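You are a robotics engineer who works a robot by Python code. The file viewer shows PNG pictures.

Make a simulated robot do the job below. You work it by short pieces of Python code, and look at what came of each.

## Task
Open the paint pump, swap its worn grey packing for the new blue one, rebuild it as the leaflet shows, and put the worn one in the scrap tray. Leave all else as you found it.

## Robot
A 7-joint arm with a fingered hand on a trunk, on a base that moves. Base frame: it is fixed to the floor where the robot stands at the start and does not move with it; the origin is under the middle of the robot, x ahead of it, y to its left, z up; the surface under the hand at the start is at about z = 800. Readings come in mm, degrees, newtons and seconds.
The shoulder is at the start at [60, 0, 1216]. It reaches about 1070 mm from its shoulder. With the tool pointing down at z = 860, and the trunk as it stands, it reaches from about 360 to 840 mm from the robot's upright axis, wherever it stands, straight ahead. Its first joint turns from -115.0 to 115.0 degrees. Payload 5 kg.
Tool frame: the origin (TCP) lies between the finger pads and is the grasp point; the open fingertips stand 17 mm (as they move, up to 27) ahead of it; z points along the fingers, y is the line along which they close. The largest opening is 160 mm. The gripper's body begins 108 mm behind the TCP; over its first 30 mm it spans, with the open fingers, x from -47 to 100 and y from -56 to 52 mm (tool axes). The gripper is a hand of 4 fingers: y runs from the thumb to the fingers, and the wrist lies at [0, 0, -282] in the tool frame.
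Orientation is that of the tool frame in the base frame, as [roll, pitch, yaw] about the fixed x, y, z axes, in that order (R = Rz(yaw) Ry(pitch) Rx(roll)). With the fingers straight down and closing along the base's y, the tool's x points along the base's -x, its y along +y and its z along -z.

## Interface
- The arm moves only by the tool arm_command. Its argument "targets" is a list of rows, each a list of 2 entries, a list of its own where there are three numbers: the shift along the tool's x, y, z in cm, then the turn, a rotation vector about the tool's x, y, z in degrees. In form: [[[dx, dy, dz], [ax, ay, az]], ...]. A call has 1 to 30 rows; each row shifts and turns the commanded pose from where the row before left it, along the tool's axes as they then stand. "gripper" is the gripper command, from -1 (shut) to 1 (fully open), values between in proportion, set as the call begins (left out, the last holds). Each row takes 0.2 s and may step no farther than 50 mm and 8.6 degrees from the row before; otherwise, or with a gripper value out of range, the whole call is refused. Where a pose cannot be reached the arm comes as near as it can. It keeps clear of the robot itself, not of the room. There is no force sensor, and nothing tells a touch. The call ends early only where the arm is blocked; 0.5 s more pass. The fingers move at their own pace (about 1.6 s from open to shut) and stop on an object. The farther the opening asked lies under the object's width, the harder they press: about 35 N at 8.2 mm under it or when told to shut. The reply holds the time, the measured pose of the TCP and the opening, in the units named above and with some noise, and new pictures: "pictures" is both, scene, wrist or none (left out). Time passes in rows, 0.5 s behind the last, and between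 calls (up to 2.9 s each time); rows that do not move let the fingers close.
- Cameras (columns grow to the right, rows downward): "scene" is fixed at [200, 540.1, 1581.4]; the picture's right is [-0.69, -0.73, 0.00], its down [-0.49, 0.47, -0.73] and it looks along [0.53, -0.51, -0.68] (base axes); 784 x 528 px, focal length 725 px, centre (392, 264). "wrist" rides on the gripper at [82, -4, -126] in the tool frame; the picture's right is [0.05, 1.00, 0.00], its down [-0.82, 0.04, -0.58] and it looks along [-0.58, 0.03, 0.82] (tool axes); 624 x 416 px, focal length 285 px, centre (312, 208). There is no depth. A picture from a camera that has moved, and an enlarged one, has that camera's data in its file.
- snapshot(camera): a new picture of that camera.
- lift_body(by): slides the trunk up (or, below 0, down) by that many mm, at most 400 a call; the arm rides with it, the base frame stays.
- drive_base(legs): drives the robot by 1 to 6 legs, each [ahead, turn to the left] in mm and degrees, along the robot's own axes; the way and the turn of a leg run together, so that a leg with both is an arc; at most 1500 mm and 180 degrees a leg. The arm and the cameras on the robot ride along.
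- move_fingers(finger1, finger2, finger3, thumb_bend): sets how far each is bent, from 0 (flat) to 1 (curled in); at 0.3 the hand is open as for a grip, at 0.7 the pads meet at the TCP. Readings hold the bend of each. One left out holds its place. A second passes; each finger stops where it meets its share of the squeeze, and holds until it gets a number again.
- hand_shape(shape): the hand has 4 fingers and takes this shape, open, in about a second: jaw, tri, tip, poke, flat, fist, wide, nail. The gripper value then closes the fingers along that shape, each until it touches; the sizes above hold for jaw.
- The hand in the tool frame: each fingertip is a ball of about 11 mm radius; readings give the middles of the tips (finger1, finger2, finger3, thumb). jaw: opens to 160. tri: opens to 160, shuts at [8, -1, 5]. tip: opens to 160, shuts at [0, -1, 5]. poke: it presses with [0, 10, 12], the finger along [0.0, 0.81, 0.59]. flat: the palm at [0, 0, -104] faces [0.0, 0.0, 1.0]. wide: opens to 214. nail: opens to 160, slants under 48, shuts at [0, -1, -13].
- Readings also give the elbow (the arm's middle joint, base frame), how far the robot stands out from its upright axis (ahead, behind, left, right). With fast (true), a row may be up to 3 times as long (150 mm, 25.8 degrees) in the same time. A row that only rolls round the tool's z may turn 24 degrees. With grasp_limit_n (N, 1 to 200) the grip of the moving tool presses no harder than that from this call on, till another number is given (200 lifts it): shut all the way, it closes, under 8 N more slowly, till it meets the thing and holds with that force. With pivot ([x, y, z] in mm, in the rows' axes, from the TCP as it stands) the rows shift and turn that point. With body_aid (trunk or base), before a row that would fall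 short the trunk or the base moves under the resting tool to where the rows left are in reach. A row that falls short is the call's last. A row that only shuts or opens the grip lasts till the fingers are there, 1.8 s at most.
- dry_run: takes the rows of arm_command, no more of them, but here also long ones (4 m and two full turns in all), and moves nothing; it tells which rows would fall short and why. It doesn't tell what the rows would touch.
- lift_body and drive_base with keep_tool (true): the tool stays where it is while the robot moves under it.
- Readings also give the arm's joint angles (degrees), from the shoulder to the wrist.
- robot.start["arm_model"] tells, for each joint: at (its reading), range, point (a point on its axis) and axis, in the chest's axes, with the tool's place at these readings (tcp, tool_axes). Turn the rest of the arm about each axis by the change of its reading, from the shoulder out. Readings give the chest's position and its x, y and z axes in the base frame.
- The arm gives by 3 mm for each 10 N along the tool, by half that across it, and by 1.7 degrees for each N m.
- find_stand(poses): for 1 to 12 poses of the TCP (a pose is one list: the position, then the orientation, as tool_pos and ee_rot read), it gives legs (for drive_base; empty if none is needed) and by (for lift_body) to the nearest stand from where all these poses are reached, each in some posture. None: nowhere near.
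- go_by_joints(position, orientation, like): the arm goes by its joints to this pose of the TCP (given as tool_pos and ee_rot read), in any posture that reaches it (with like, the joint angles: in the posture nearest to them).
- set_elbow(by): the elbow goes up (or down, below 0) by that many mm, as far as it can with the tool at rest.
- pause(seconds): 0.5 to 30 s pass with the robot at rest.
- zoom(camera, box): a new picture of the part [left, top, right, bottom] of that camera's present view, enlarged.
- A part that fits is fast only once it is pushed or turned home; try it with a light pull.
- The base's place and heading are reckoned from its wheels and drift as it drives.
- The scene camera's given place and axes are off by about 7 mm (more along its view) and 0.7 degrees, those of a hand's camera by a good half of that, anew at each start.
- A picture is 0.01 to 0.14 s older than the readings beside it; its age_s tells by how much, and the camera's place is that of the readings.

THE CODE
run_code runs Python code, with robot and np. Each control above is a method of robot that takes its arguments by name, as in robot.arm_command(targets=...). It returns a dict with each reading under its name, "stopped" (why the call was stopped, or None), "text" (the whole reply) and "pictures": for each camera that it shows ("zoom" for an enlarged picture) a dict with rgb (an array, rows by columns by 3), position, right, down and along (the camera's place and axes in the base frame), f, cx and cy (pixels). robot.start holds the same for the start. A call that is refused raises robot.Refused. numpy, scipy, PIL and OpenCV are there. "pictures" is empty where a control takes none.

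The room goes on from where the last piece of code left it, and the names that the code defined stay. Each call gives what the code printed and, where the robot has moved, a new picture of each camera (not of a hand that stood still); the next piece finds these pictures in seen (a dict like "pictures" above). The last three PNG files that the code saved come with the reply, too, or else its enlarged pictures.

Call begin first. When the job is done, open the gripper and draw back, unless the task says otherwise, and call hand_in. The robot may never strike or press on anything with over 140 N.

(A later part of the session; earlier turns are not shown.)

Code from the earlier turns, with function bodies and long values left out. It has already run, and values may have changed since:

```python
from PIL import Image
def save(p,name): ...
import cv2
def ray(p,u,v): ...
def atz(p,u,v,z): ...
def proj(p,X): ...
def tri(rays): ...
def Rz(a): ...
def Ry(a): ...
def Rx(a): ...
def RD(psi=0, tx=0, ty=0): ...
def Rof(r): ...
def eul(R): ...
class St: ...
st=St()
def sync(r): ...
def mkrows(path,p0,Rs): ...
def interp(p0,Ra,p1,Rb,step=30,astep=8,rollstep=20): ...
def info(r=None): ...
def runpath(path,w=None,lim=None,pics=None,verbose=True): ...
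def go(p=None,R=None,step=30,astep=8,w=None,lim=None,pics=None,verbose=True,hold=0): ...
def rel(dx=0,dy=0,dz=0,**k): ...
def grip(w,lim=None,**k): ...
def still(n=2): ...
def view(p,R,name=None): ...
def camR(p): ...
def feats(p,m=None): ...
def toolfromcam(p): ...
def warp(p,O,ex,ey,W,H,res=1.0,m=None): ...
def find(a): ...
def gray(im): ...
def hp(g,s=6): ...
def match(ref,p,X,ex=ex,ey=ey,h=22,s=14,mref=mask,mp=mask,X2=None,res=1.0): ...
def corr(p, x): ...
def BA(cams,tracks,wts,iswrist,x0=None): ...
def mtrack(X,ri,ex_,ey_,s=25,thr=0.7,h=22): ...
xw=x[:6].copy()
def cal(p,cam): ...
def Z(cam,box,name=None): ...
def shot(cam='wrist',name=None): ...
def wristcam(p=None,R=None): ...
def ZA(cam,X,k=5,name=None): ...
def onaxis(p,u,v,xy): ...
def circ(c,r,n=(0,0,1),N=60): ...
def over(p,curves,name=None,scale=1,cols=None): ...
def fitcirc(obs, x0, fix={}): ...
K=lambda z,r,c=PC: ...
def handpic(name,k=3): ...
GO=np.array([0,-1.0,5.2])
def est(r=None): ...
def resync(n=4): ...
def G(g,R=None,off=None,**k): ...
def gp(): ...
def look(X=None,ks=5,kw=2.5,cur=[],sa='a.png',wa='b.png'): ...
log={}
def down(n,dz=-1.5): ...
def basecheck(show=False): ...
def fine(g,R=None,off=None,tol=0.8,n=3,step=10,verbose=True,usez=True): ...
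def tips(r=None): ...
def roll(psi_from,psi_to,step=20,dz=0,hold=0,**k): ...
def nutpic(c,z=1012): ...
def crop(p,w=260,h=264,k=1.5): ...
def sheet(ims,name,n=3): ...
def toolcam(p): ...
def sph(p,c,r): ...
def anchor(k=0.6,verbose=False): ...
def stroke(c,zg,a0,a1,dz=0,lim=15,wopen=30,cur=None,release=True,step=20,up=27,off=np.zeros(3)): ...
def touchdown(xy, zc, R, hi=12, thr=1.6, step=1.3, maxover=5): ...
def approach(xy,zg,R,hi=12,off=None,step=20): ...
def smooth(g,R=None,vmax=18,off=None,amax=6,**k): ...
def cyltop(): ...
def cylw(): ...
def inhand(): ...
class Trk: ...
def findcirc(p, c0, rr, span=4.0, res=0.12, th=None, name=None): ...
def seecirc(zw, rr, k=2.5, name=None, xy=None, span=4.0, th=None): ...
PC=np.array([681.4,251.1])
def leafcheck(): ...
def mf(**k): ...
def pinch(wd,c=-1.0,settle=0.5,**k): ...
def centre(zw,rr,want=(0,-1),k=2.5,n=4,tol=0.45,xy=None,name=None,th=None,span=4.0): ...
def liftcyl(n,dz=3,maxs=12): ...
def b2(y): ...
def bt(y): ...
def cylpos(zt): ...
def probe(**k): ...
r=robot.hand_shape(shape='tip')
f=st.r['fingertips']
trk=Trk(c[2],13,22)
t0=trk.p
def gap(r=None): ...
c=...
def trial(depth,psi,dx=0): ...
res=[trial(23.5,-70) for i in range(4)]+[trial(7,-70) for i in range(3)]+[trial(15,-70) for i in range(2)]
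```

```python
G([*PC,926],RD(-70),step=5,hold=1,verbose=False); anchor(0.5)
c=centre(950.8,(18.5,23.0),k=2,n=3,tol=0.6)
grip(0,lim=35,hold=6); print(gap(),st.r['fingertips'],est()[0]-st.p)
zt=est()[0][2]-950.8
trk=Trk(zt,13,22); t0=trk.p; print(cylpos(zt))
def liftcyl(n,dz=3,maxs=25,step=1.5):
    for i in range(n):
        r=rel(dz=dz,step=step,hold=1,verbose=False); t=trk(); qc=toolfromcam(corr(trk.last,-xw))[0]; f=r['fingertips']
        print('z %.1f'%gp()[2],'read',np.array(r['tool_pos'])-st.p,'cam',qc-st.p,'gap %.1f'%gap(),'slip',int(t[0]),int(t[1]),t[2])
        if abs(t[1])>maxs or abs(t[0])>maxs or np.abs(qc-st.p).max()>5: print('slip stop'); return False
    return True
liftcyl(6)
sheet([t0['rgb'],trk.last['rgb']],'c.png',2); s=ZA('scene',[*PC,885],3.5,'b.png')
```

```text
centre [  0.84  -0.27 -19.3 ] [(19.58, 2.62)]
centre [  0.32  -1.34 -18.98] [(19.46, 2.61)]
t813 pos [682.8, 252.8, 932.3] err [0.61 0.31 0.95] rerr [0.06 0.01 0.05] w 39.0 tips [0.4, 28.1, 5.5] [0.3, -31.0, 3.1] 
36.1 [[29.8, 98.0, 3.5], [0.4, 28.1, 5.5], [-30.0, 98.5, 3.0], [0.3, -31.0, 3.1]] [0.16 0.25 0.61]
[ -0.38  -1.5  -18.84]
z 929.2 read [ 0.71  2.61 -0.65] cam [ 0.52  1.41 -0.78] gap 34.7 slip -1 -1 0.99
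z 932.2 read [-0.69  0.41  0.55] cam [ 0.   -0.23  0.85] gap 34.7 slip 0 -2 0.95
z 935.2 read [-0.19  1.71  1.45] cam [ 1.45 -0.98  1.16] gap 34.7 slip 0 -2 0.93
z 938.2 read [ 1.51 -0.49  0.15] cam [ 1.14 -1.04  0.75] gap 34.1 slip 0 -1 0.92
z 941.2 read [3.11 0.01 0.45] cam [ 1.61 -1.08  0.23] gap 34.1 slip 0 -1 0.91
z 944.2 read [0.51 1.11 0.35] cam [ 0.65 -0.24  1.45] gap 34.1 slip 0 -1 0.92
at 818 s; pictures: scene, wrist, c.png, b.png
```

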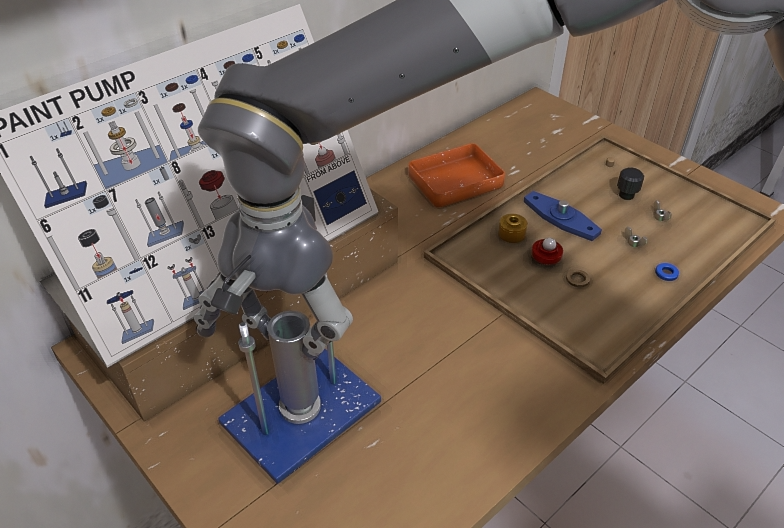

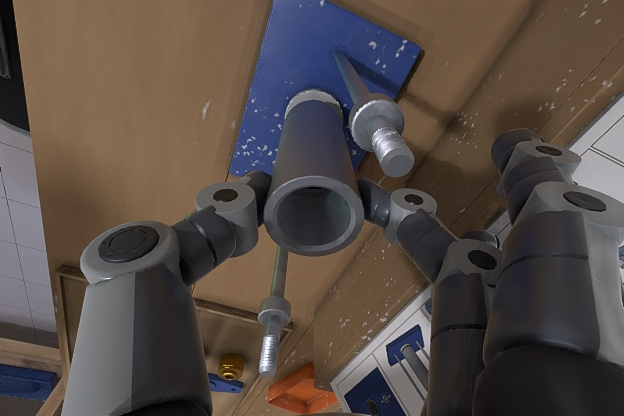

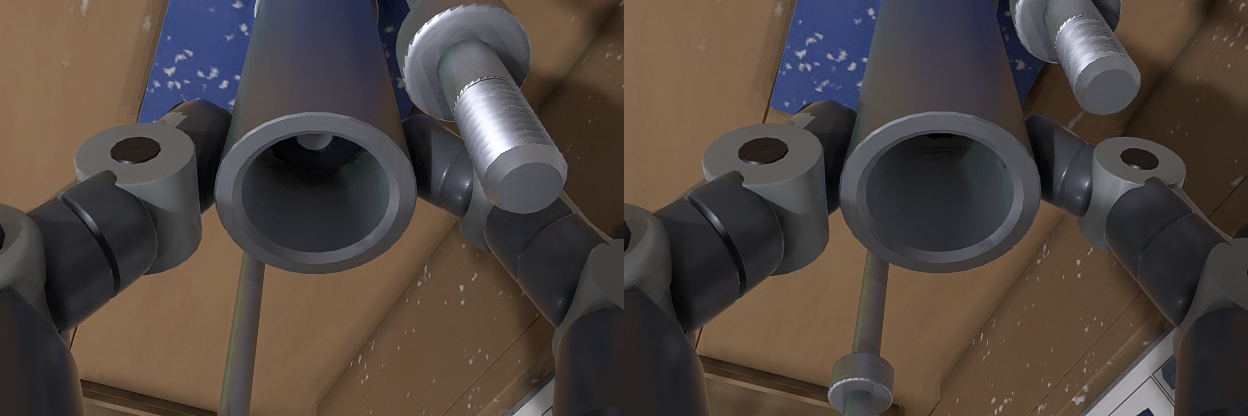

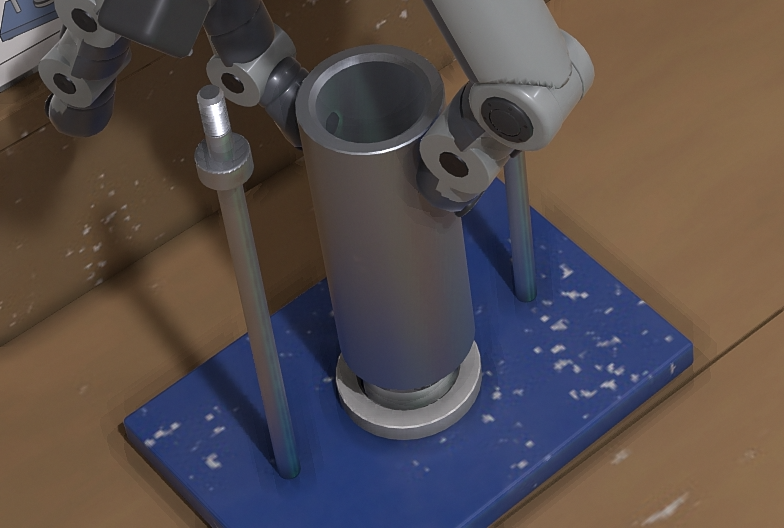

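```python
ok=liftcyl(8,dz=6,step=2,maxs=15)
sheet([t0['rgb'],trk.last['rgb']],'c.png',2); s=ZA('scene',[*PC,885],3.5,'b.png'); log['cyl']['sA']=s
```

```text
z 950.2 read [ 0.61 -0.39  0.55] cam [ 0.81 -0.98 -0.08] gap 34.1 slip 0 -1 0.92
z 956.2 read [0.81 1.61 2.05] cam [0.11 0.3  1.09] gap 32.3 slip 2 -14 0.85
z 962.2 read [ 2.71  0.41 -1.05] cam [ 1.29 -0.72 -1.91] gap 33.8 slip 0 -23 0.72
slip stop
at 821 s; pictures: scene, wrist, c.png, b.png
```

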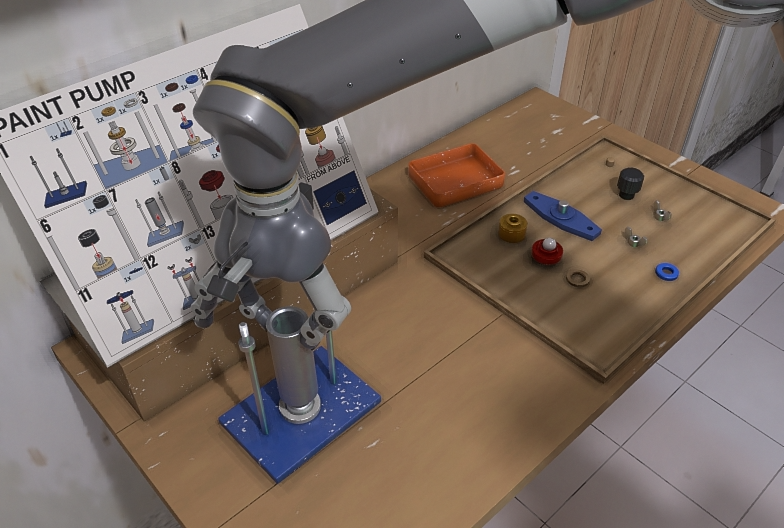

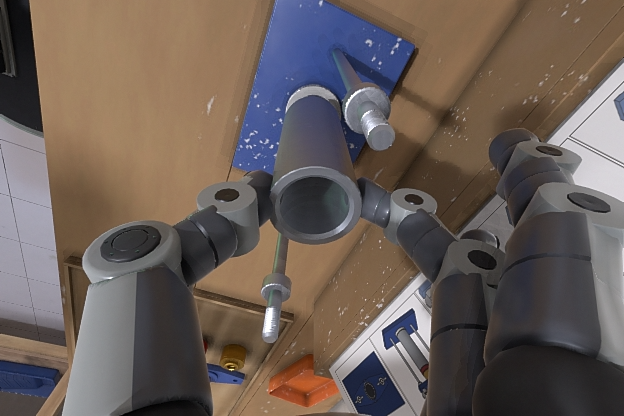

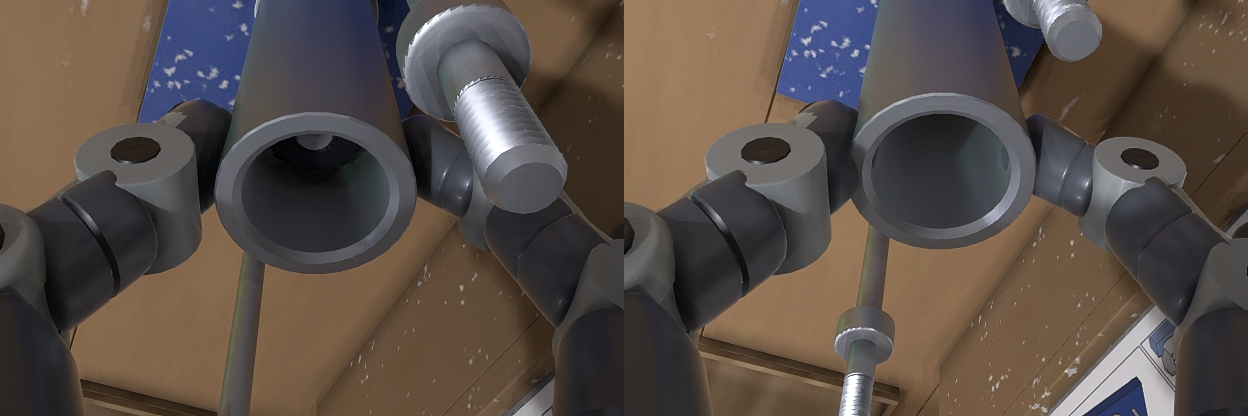

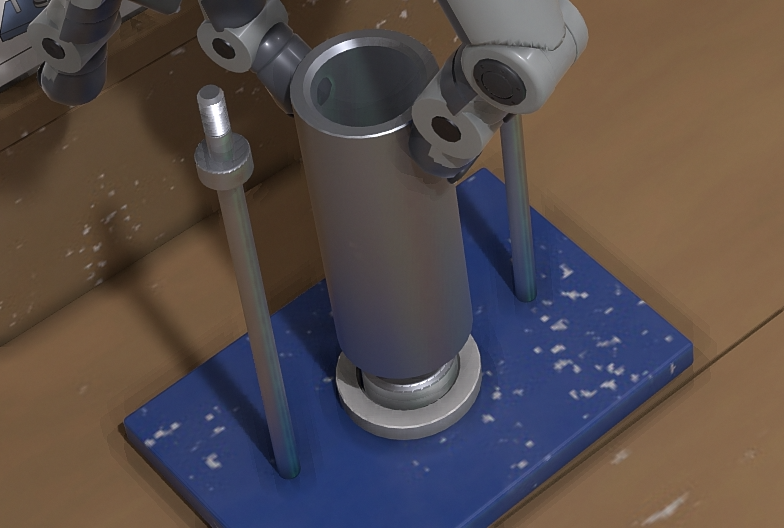

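```python
q,Q=est(); s=ZA('scene',[*PC,977],5)
for z in (974,976,978):
    print(z,findcirc(s,[*PC,z],(18.8,20.4),span=6))
zt=-9.5
trk=Trk(zt,13,22); t0=trk.p; print(cylpos(zt),q+Q@GO)
ok=liftcyl(4,dz=1.5,step=1.5,maxs=6)
sheet([t0['rgb'],trk.last['rgb']],'c.png',2); s=ZA('scene',[*PC,850],6,'b.png')
```

```text
974 (array([685.12, 249.24, 974.  ]), [(19.52, 2.23)])
976 (array([683.44, 250.2 , 976.  ]), [(19.52, 2.28)])
978 (array([681.88, 251.16, 978.  ]), [(19.4, 2.29)])
[-0.32 -1.08 -9.5 ] [683.19 251.95 960.61]
z 963.7 read [ 2.11 -0.39 -0.35] cam [ 1.69 -1.41 -1.35] gap 33.8 slip 0 0 1.0
z 965.2 read [ 3.01 -0.39 -0.55] cam [ 0.92 -0.67 -1.62] gap 33.8 slip 0 0 1.0
z 966.7 read [ 1.91  0.31 -0.25] cam [-0.13 -0.83 -0.72] gap 33.8 slip 0 -1 1.0
z 968.2 read [ 2.61 -0.09  0.45] cam [ 0.3  -0.55  0.29] gap 33.8 slip -3 -14 0.91
slip stop
at 824 s; pictures: scene, wrist, c.png, b.png
```

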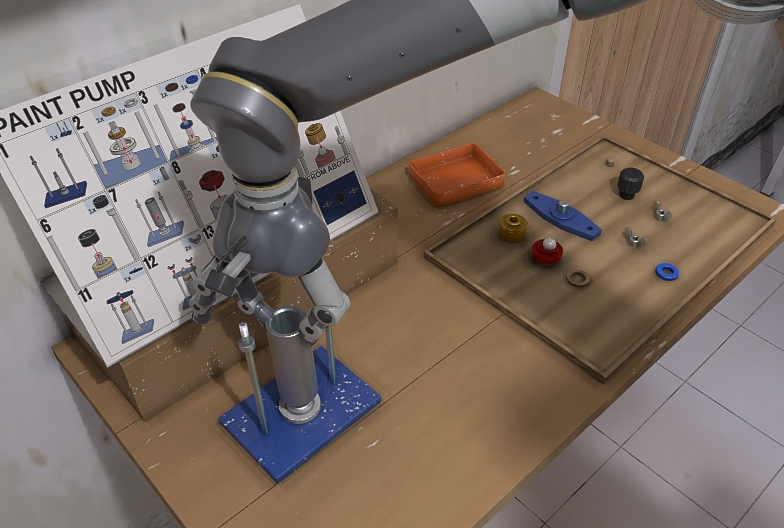

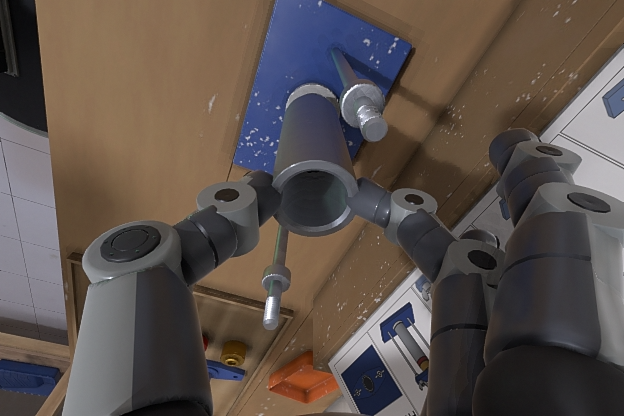

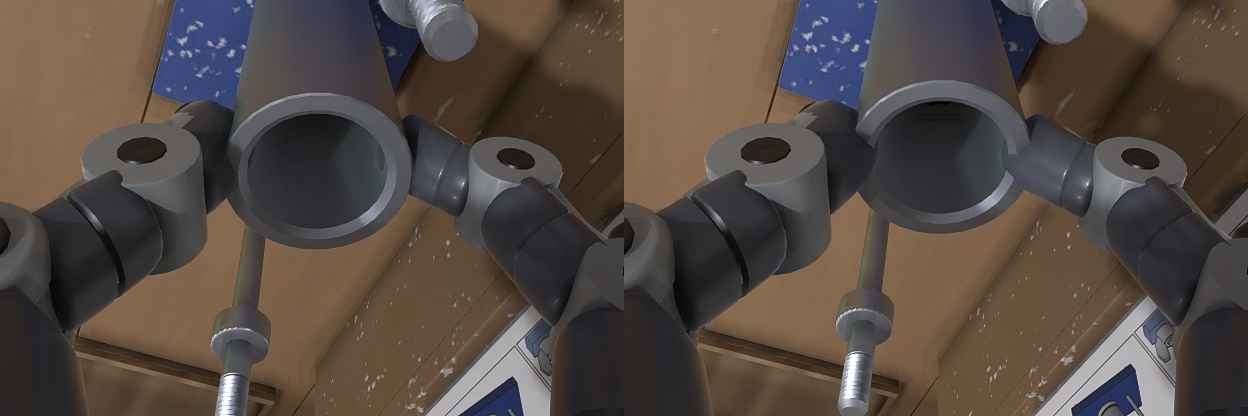

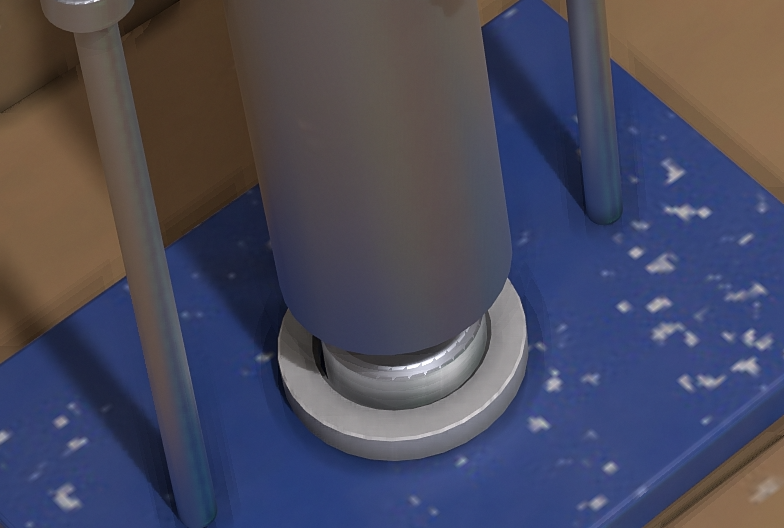

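```python
rel(dx=-1,dz=-26,step=4,hold=1); print(gap(),trk())
grip(58,hold=2); anchor(0.6,True)
s=ZA('scene',[*PC,885],3.5); over(s,[K(950.8,23.5,PC-[0,1]),K(824,24,PC-[0,1])],'a.png')
G([*PC,921],RD(-70),step=5,hold=1,verbose=False); anchor(0.5)
c=centre(950.8,(18.5,23.0),k=2,n=3,tol=0.6)
grip(0,lim=35,hold=6); print(gap(),est()[0]-st.p)
zt=est()[0][2]-950.8
trk=Trk(zt,13,22); t0=trk.p
ok=liftcyl(1,dz=20,step=7,maxs=12)
if ok: ok=liftcyl(1,dz=20,step=20,maxs=12)
sheet([t0['rgb'],trk.last['rgb']],'c.png',2); s=ZA('scene',[*PC,885],3.5,'b.png')
```

```text
t825 pos [683.8, 253.0, 948.7] err [2.61 0.51 1.35] rerr [ 0.19 -0.05  0.15] w 36.7 tips [-0.1, 26.7, 4.5] [0.1, -30.1, 3.4] 
33.8 (np.int64(-3), np.int64(-14), 0.87)
t827 pos [683.0, 252.2, 948.4] err [ 1.81 -0.29  1.05] rerr [0.12 0.14 0.15] w 58.0 tips [-0.3, 40.0, 7.0] [0.1, -42.0, 3.8] 
anchor [ 0.89 -1.1   0.46] [0.12 0.12 0.15]
centre [  2.35  -1.88 -25.73] [(19.34, 2.44)]
centre [ -0.11  -0.97 -24.75] [(19.34, 2.36)]
t832 pos [681.7, 253.2, 925.6] err [ 0.42  1.   -0.04] rerr [-0.07 -0.03 -0.16] w 39.7 tips [-0.1, 30.0, 6.4] [0.2, -31.8, 3.5] 
38.8 [ 0.15  0.24 -0.66]
z 940.4 read [1.92 2.6  1.16] cam [0.55 0.88 1.4 ] gap 31.6 slip -6 -10 0.9
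z 960.4 read [ 1.02 -1.8   1.16] cam [ 0.89 -1.73  1.01] gap 31.6 slip -5 -23 0.77
slip stop
at 834 s; pictures: scene, wrist, a.png, c.png, b.png
```

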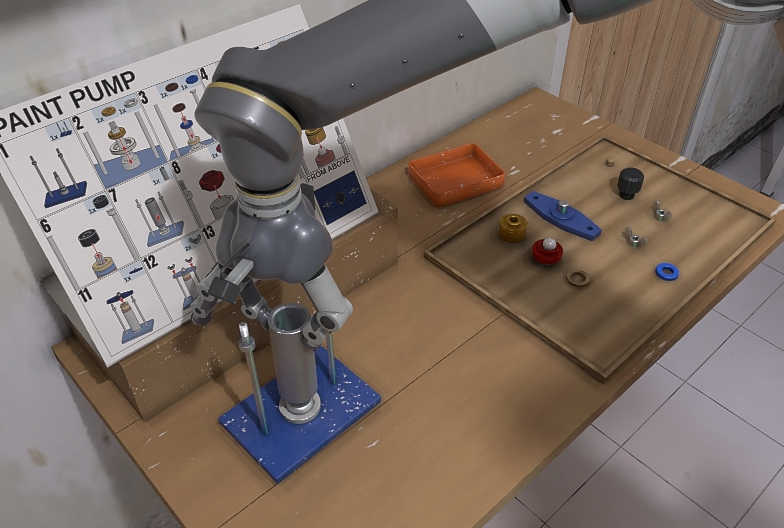

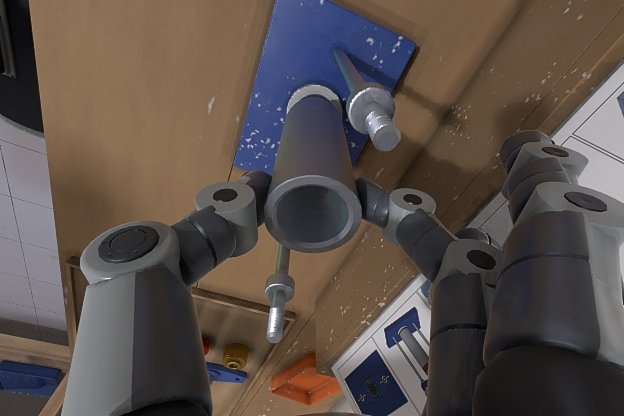

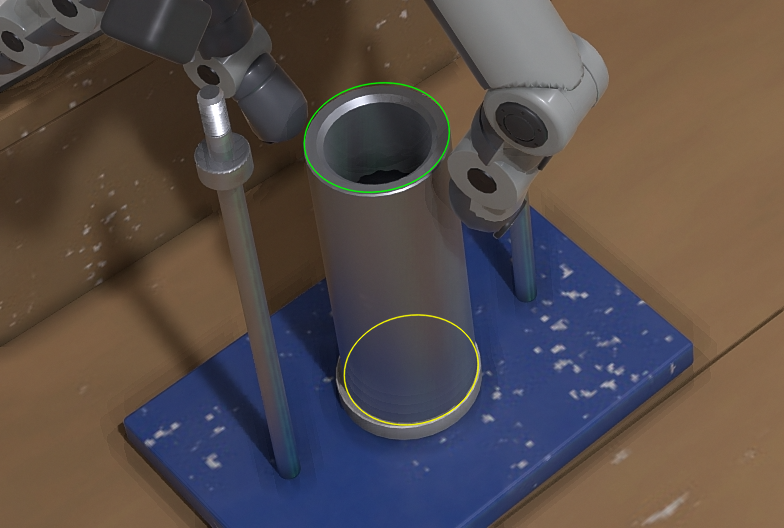

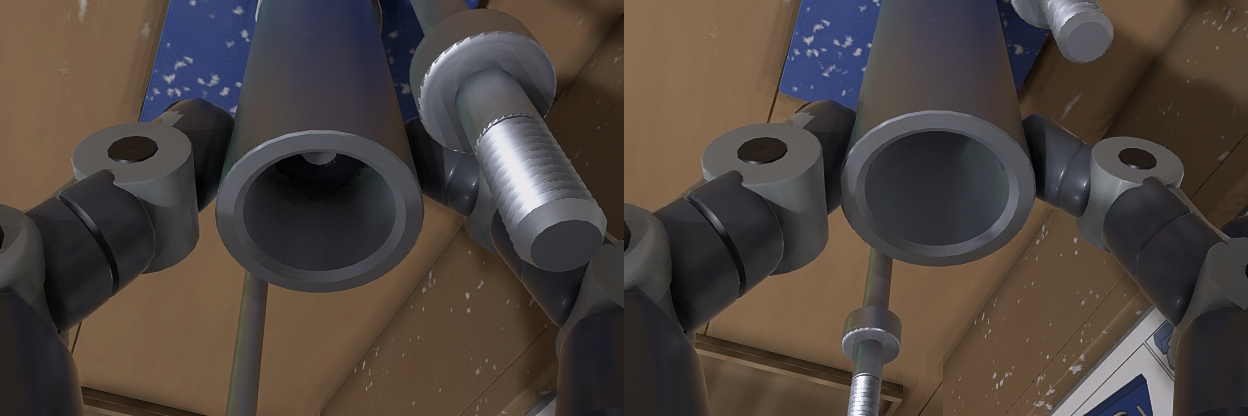

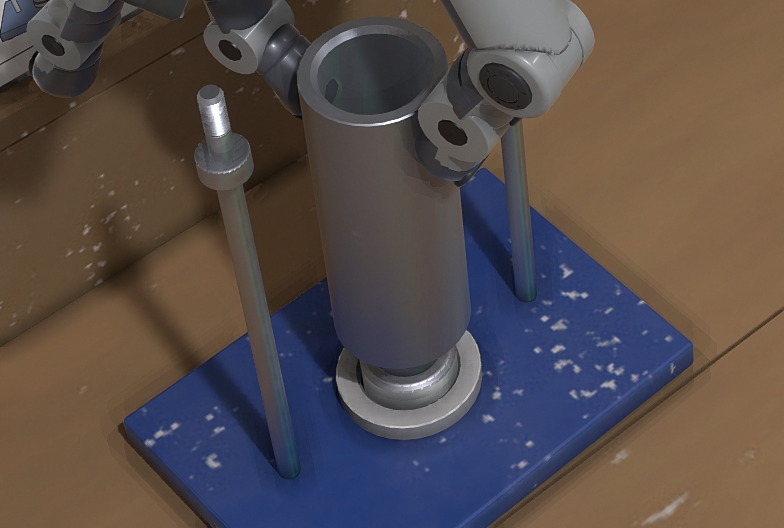

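```python
def tubein():
    # in-hand pose of the tube's top from its apparent size
    w=inhand(); wt=toolcam(w); z0=st.zt
    c,pk=findcirc(wt,[0,-1,z0],(17.8,21.5),span=7); r=max(pk,key=lambda a:a[1])[0]
    o=wt['position']; X=o+(c-o)*19.53/r; st.zt=X[2]; return X,w
st.zt=-16.5
X,w=tubein(); print(X); X,w=tubein(); print(X)
def lifttube(n,dz=8,step=4,mind=11):
    for i in range(n):
        q,Q=est(); e=(q+Q@GO)[:2]-PC
        r=rel(dx=-0.5*e[0],dy=-0.5*e[1],dz=dz,step=step,hold=1,verbose=False); X,w=tubein(); q,Q=est(); T=q+Q@X
        print('G',q+Q@GO,'errz %.1f'%(q-st.p)[2],'gap',gap(),'depth %.1f'%(5.2-X[2]),'inhand',X[:2],'top',T)
        if 5.2-X[2]<mind: print('shallow'); return False
    return True
ok=lifttube(5,mind=13)
s=ZA('scene',[*PC,905],3.2,'b.png')
```

```text
[ -1.36  -2.03 -15.54]
[ -1.57  -2.05 -15.26]
G [680.78 253.5  970.4 ] errz 2.0 gap 32.8 depth 16.7 inhand [ 2.36 -2.3 ] top [678.74 255.31 987.07]
G [679.9  253.07 976.69] errz 0.3 gap 6.6 depth 15.0 inhand [0.25 0.92] top [681.62 253.99 991.65]
G [680.52 250.21 985.82] errz 1.4 gap -6.0 depth 22.0 inhand [ 5.74 -4.26] top [ 675.48  254.54 1007.82]
G [683.05 250.79 993.76] errz 1.3 gap -6.0 depth 28.6 inhand [ 8.9  -4.71] top [ 676.51  257.95 1022.37]
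G [ 681.28  250.38 1001.13] errz 0.7 gap -6.0 depth 25.8 inhand [ 5.08 -4.48] top [ 676.27  254.02 1026.92]
at 839 s; pictures: scene, wrist, b.png
```

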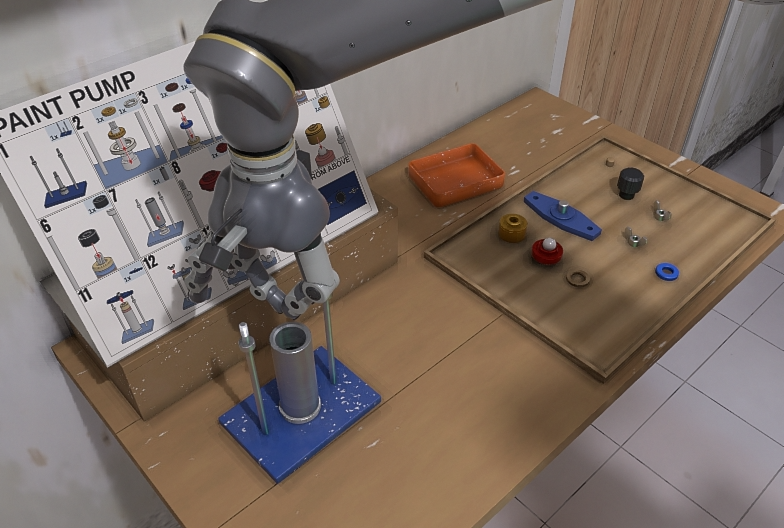

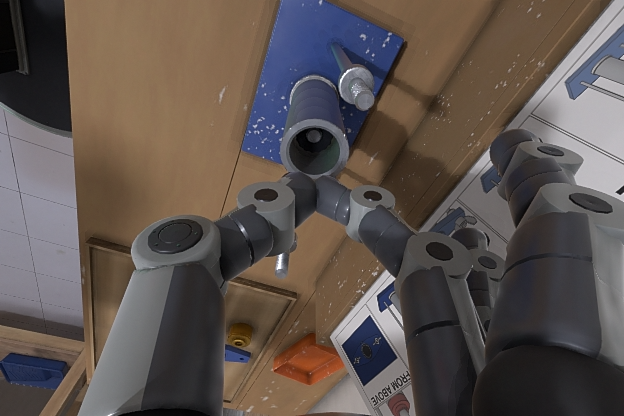

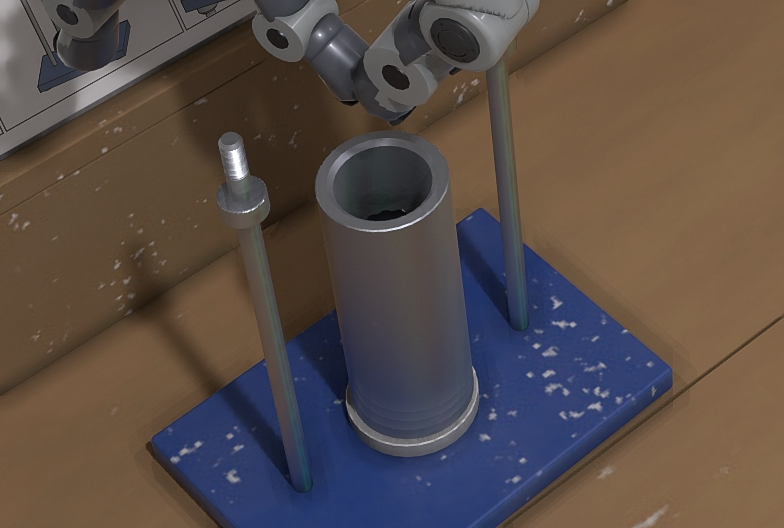

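```python
rel(dz=10,verbose=False); grip(58,hold=4,verbose=False); basecheck()
def trial(depth,psi,lim=2,dx=0,ty=0):
    R=RD(psi,0,ty)
    G(np.array([*PC,950.8-depth])+RD(psi)[:,0]*dx,R,step=8,hold=1,verbose=False); anchor(0.5)
    grip(0,lim=lim,hold=8,verbose=False); g1=gap(); f1=st.r['fingertips']; q,Q=est(); c=cylpos(q[2]-950.8) if ty==0 else np.zeros(3)
    print('psi',psi,'lim',lim,'depth %.1f'%(950.8-(q+Q@GO)[2]),'gap',g1,'w',st.r['width'],f1[1],f1[3],'cyl',c[:2])
    grip(53,hold=1,verbose=False); return g1
G([*PC,960],RD(-50),step=15,verbose=False)
for psi in range(-50,-100,-5): trial(18,psi)
```

```text
base shift [[0.19, 0.15], [-0.14, 0.23], [-0.04, 0.32]]
psi -50 lim 2 depth 15.8 gap 44.2 w 45.0 [0.8, 32.1, 6.8] [-0.5, -35.1, 3.8] cyl [-1.16 -1.32]
psi -55 lim 2 depth 16.9 gap 44.3 w 43.7 [-0.5, 32.3, 6.6] [-0.6, -35.0, 3.9] cyl [-1.34 -1.26]
psi -60 lim 2 depth 17.0 gap 43.3 w 43.5 [-0.9, 32.0, 6.5] [0.9, -34.3, 3.5] cyl [ 1.06 -0.96]
psi -65 lim 2 depth 18.8 gap 44.4 w 42.8 [0.7, 32.7, 7.0] [-0.6, -34.7, 3.8] cyl [ 0.46 -0.84]
psi -70 lim 2 depth 18.8 gap 43.4 w 44.5 [-0.3, 32.6, 5.8] [-0.3, -33.8, 3.9] cyl [0.76 0.18]
psi -75 lim 2 depth 18.6 gap 45.4 w 45.4 [0.0, 33.3, 6.3] [0.6, -35.1, 4.2] cyl [ 2.2  -1.02]
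psi -80 lim 2 depth 19.1 gap 44.6 w 46.0 [-0.5, 32.3, 5.5] [-0.2, -35.3, 4.5] cyl [ 0.7  -1.14]
psi -85 lim 2 depth 18.1 gap 44.1 w 44.6 [-0.1, 31.9, 6.2] [0.2, -35.2, 3.9] cyl [ 0.58 -1.02]
psi -90 lim 2 depth 18.5 gap 44.0 w 42.8 [-0.5, 31.9, 6.8] [-0.6, -35.1, 4.5] cyl [ 2.32 -0.96]
psi -95 lim 2 depth 17.6 gap 44.8 w 43.2 [-0.3, 32.6, 5.7] [0.2, -35.2, 3.7] cyl [ 0.64 -1.02]
at 889 s; pictures: scene, wrist, 1292_zoom.png, 1298_zoom.png, 1304_zoom.png
```

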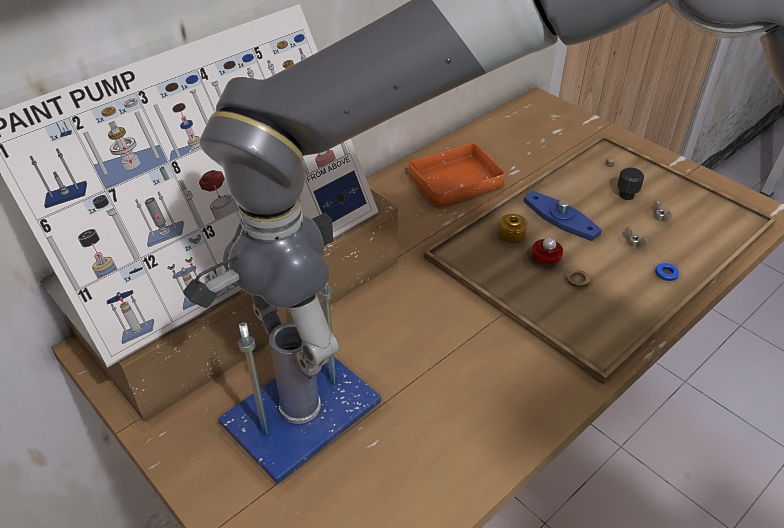

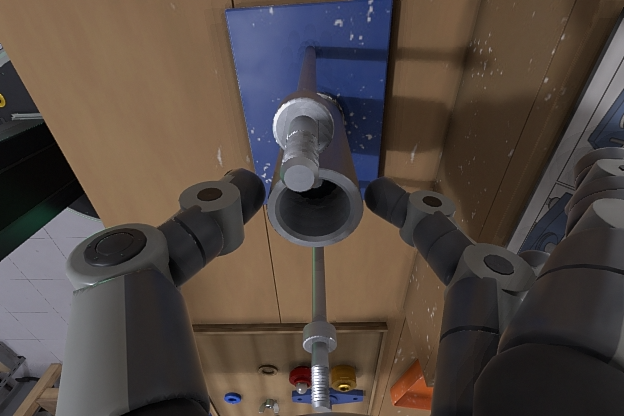

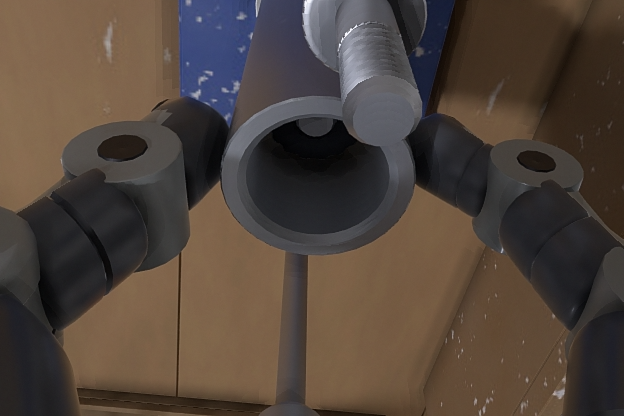

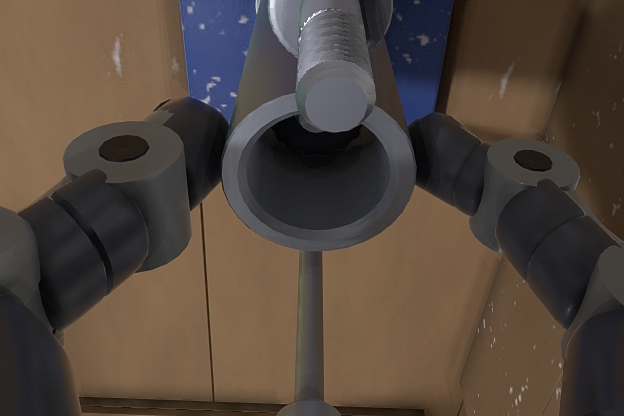

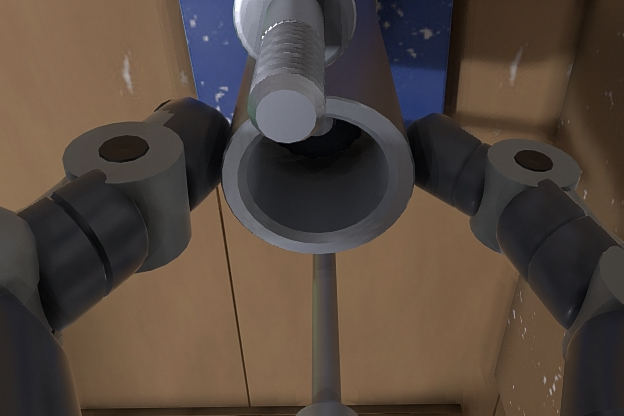

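```python
def cycle(lim,n=6,depth=22,psi=-60,amp=10,step=4):
    G([*PC,950.8-depth],RD(psi),step=8,hold=1,verbose=False); anchor(0.6)
    c=centre(950.8,(18.5,23.0),k=2,n=2,tol=0.7)
    grip(0,lim=lim,hold=8,verbose=False); print('closed',gap())
    global trk
    trk=Trk(est()[0][2]-950.8,13,22); z0=st.p[2]
    for i in range(n):
        for z in (amp,2):
            go([st.p[0],st.p[1],z0+z],step=step,hold=1,verbose=False); t=trk(); print((z,gap(),int(t[0]),int(t[1])),end=' ')
        if abs(t[1])>5 or gap()<38: break
    print(); go([st.p[0],st.p[1],z0],step=step,hold=1,verbose=False); grip(54,hold=2,verbose=False)
go(R=RD(-60),verbose=False)
cycle(3)
save(trk.last,'c.png')
```

```text
centre [  0.82  -0.23 -15.84] [(19.46, 2.52)]
centre [ -0.18  -1.27 -16.73] [(19.46, 2.57)]
closed 43.0
(10, 43.0, 1, -4) (2, 43.0, 0, -4) (10, 43.0, 0, -5) (2, 43.0, -1, -5) (10, 43.0, 1, -7) (2, 41.1, -1, -8)
at 900 s; pictures: scene, wrist, c.png
```

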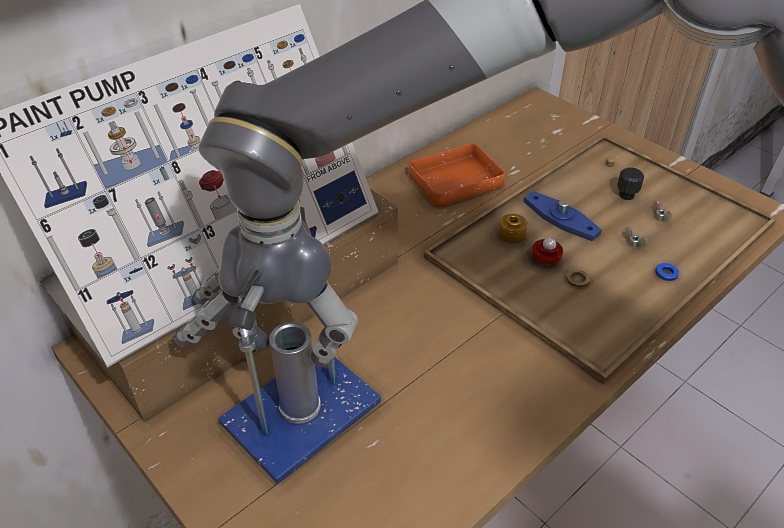

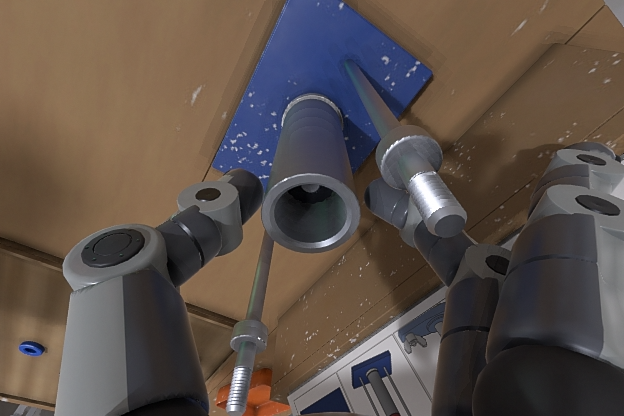

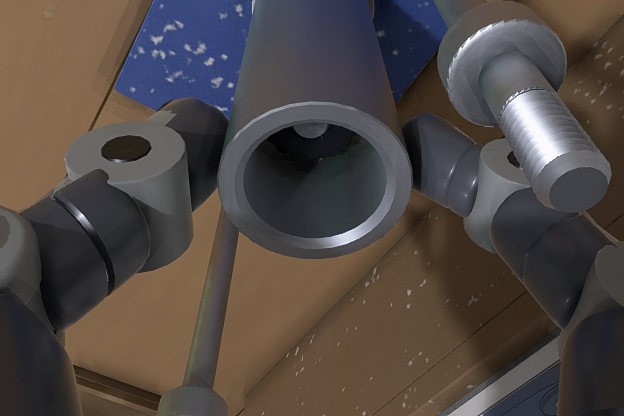

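```python
def cycle(w,lim,n=6,depth=22,psi=-60,amp=10,step=4):
    G([*PC,950.8-depth],RD(psi),step=8,hold=1,verbose=False); anchor(0.6)
    c=centre(950.8,(18.5,23.0),k=2,n=2,tol=0.7)
    grip(w,lim=lim,hold=8,verbose=False); print('closed',gap(),st.r['fingertips'])
    global trk
    trk=Trk(est()[0][2]-950.8,13,22); z0=st.p[2]
    for i in range(n):
        for z in (amp,3):
            go([st.p[0],st.p[1],z0+z],step=step,hold=1,verbose=False); t=trk(); print((z,gap(),int(t[0]),int(t[1])),end=' ')
        if abs(t[1])>8 or gap()<36: break
    print(); go([st.p[0],st.p[1],z0],step=step,hold=1,verbose=False); grip(54,hold=2,verbose=False)
cycle(42,15,n=8,amp=14)
save(trk.last,'c.png')
```

```text
centre [  0.34  -2.24 -17.27] [(19.46, 2.62)]
centre [ -0.99  -1.01 -16.86] [(19.58, 2.6)]
closed 41.8 [[29.8, 107.0, -1.6], [0.7, 31.5, 6.5], [-29.8, 95.9, 3.5], [0.1, -33.3, 4.2]]
(14, 44.1, 1, -5) (3, 42.4, -1, -17)
at 909 s; pictures: scene, wrist, c.png
```

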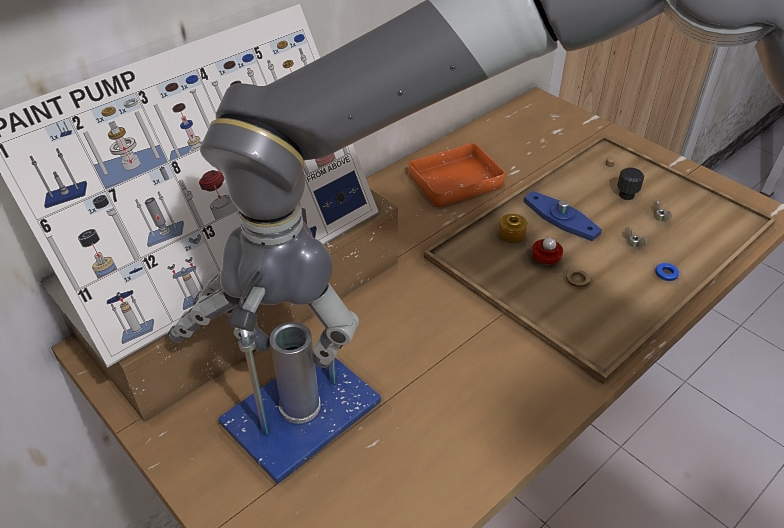

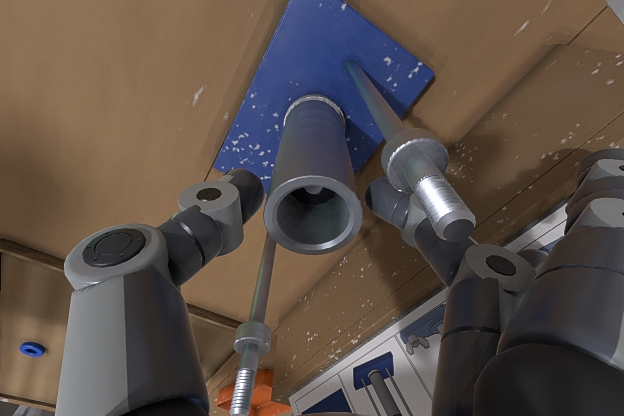

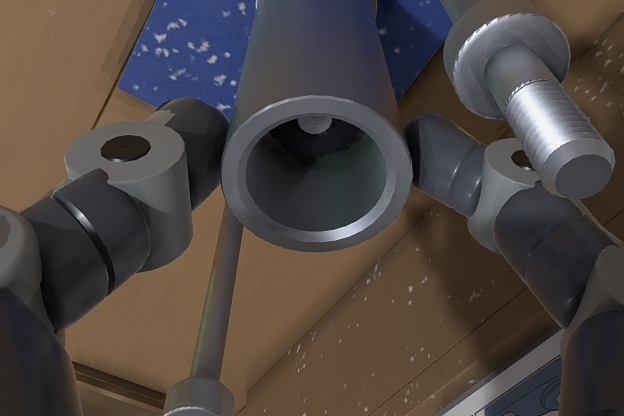

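```python
def cycle(w,lim,n=6,depth=24,psi=-60,lo=5,hi=15,step=10,tx=0,ty=0,ctr=True,wopen=54,off=None,stop=10):
    R=RD(psi,tx,ty)
    G([*PC,950.8-depth],R,off=off,step=8,hold=1,verbose=False); anchor(0.6)
    if ctr: c=centre(950.8,(18.5,23.0),k=2,n=2,tol=0.7)
    else: G([*PC,950.8-depth],R,off=off,step=8,hold=1,verbose=False)
    grip(w,lim=lim,hold=8,verbose=False); print('closed',gap(),st.r['fingertips'])
    global trk
    trk=Trk(est()[0][2]-950.8,13,22); z0=st.p[2]
    for i in range(n):
        for z in (hi,lo):
            go([st.p[0],st.p[1],z0+z],step=step,hold=0,verbose=False); t=trk(); f=st.r['fingertips']; print((z,gap(),int(t[0]),int(t[1]),round(f[0][1]),round(f[2][1])),end=' ')
        if abs(t[1])>stop or gap()<33: break
    print(); go([st.p[0],st.p[1],z0],step=4,hold=1,verbose=False); grip(wopen,hold=2,verbose=False)
cycle(0,4,n=10)
save(trk.last,'c.png')
```

```text
centre [ -0.08  -1.92 -19.54] [(19.46, 2.7)]
centre [ -0.75  -1.15 -18.47] [(19.58, 2.62)]
closed 42.3 [[30.1, 108.0, -1.7], [-0.2, 31.4, 6.0], [-29.7, 106.0, -1.4], [-0.1, -33.9, 3.8]]
(15, 42.3, 0, -1, 108, 106) (5, 40.2, 0, -15, 108, 106)
at 918 s; pictures: scene, wrist, c.png
```

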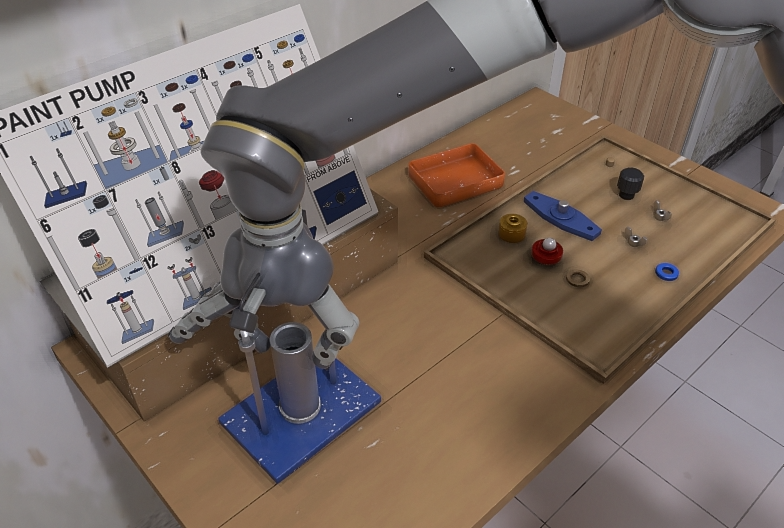

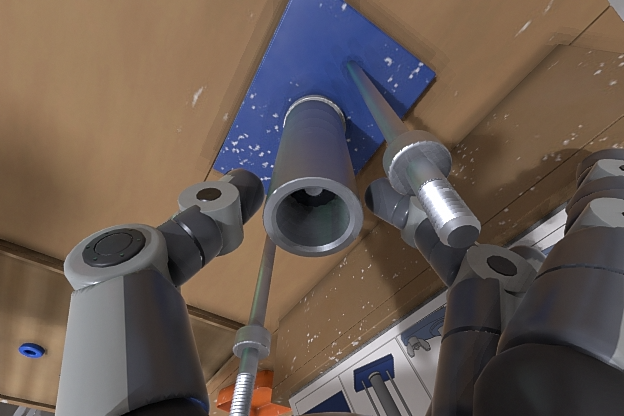

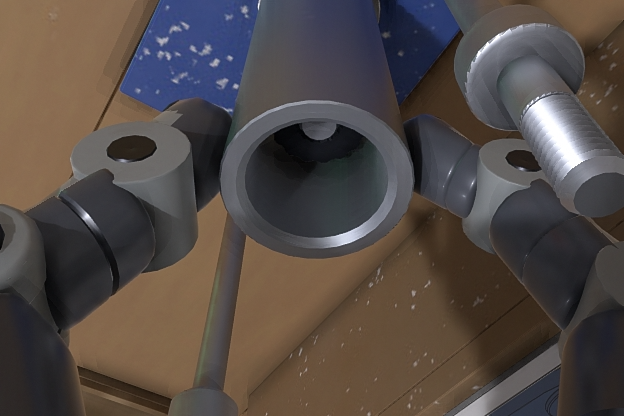

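```python
m0=ZA('scene',[640,-290,815],3.5)
G([*PC,960],RD(-80),step=10,verbose=False)
print('lean'); cycle(0,8,n=8,psi=-80,ty=-15,ctr=False,depth=20)
G([*PC,1050],RD(-80),step=15,verbose=False)
r=robot.hand_shape(shape='tri'); st.r=r; grip(62,hold=4,verbose=False)
print('tri'); cycle(0,8,n=8,psi=-80,ctr=False,off=np.array([9,-1,5.2]),wopen=62,depth=22)
save(trk.last,'c.png')
m1=ZA('scene',[640,-290,815],3.5)
d=np.abs(cv2.GaussianBlur(gray(m0['rgb']),(0,0),1.5)-cv2.GaussianBlur(gray(m1['rgb']),(0,0),1.5)); Image.fromarray(np.clip(d*8,0,255).astype(np.uint8)).save('a.png')
```

```text
lean
closed 43.0 [[29.7, 93.4, 4.9], [0.2, 32.4, 5.9], [-29.8, 95.2, 3.7], [-0.5, -33.6, 4.4]]
(15, 35.8, -1, -46, 93, 95) (5, 37.3, 4, -27, 93, 95) 
tri
closed 40.2 [[29.6, 25.7, 6.0], [-0.2, 30.6, 5.8], [-30.1, 96.2, 3.5], [0.2, -32.6, 4.1]]
(15, 31.1, -57, -12, 28, 94) (5, 35.0, -3, -45, 28, 106)
at 946 s; pictures: scene, wrist, c.png, a.png
```

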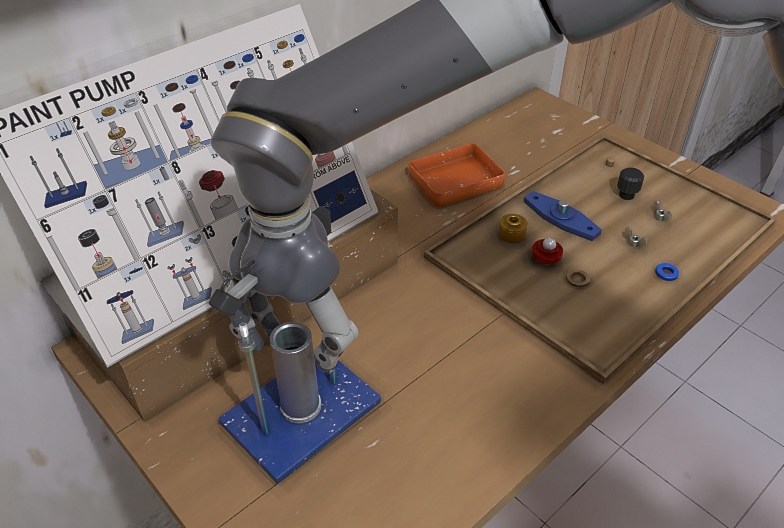

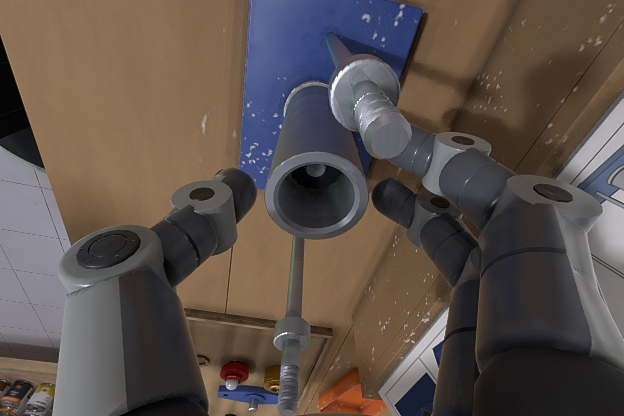

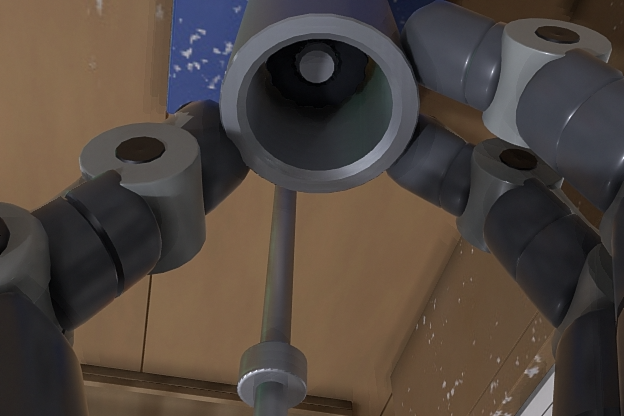

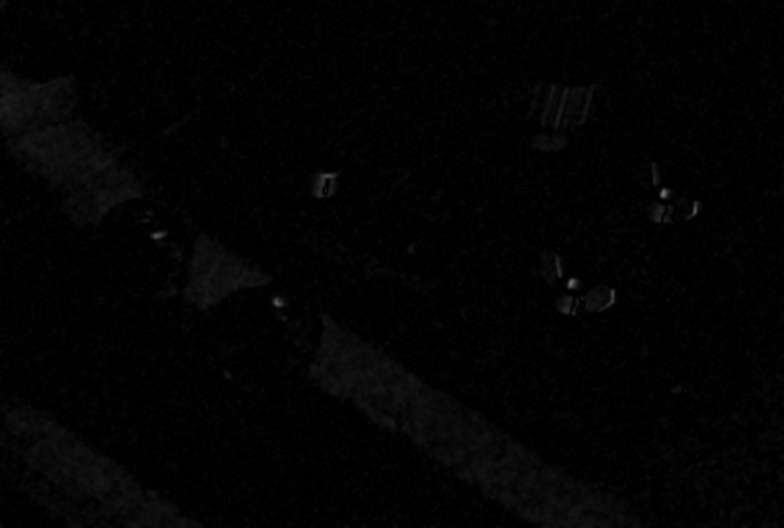

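```python
basecheck()
G([*PC,1050],RD(-70),step=15,verbose=False)
r=robot.hand_shape(shape='tip'); st.r=r; grip(58,hold=4,verbose=False)
cycle(0,2,n=8,psi=-70,depth=22,step=5,lo=6,hi=16)
save(trk.last,'c.png')
```

```text
base shift [[0.16, 0.14], [-0.16, 0.26], [-0.06, 0.34]]
centre [  1.33   0.43 -18.45] [(19.46, 2.65)]
centre [  0.89  -0.42 -18.45] [(19.46, 2.45)]
closed 45.3 [[31.0, 115.8, -8.0], [0.0, 33.2, 5.8], [-29.7, 116.5, -7.2], [-0.1, -35.1, 3.9]]
(16, 41.2, -5, -38, 116, 116) (6, 38.6, -4, -16, 116, 116)
at 963 s; pictures: scene, wrist, c.png
```

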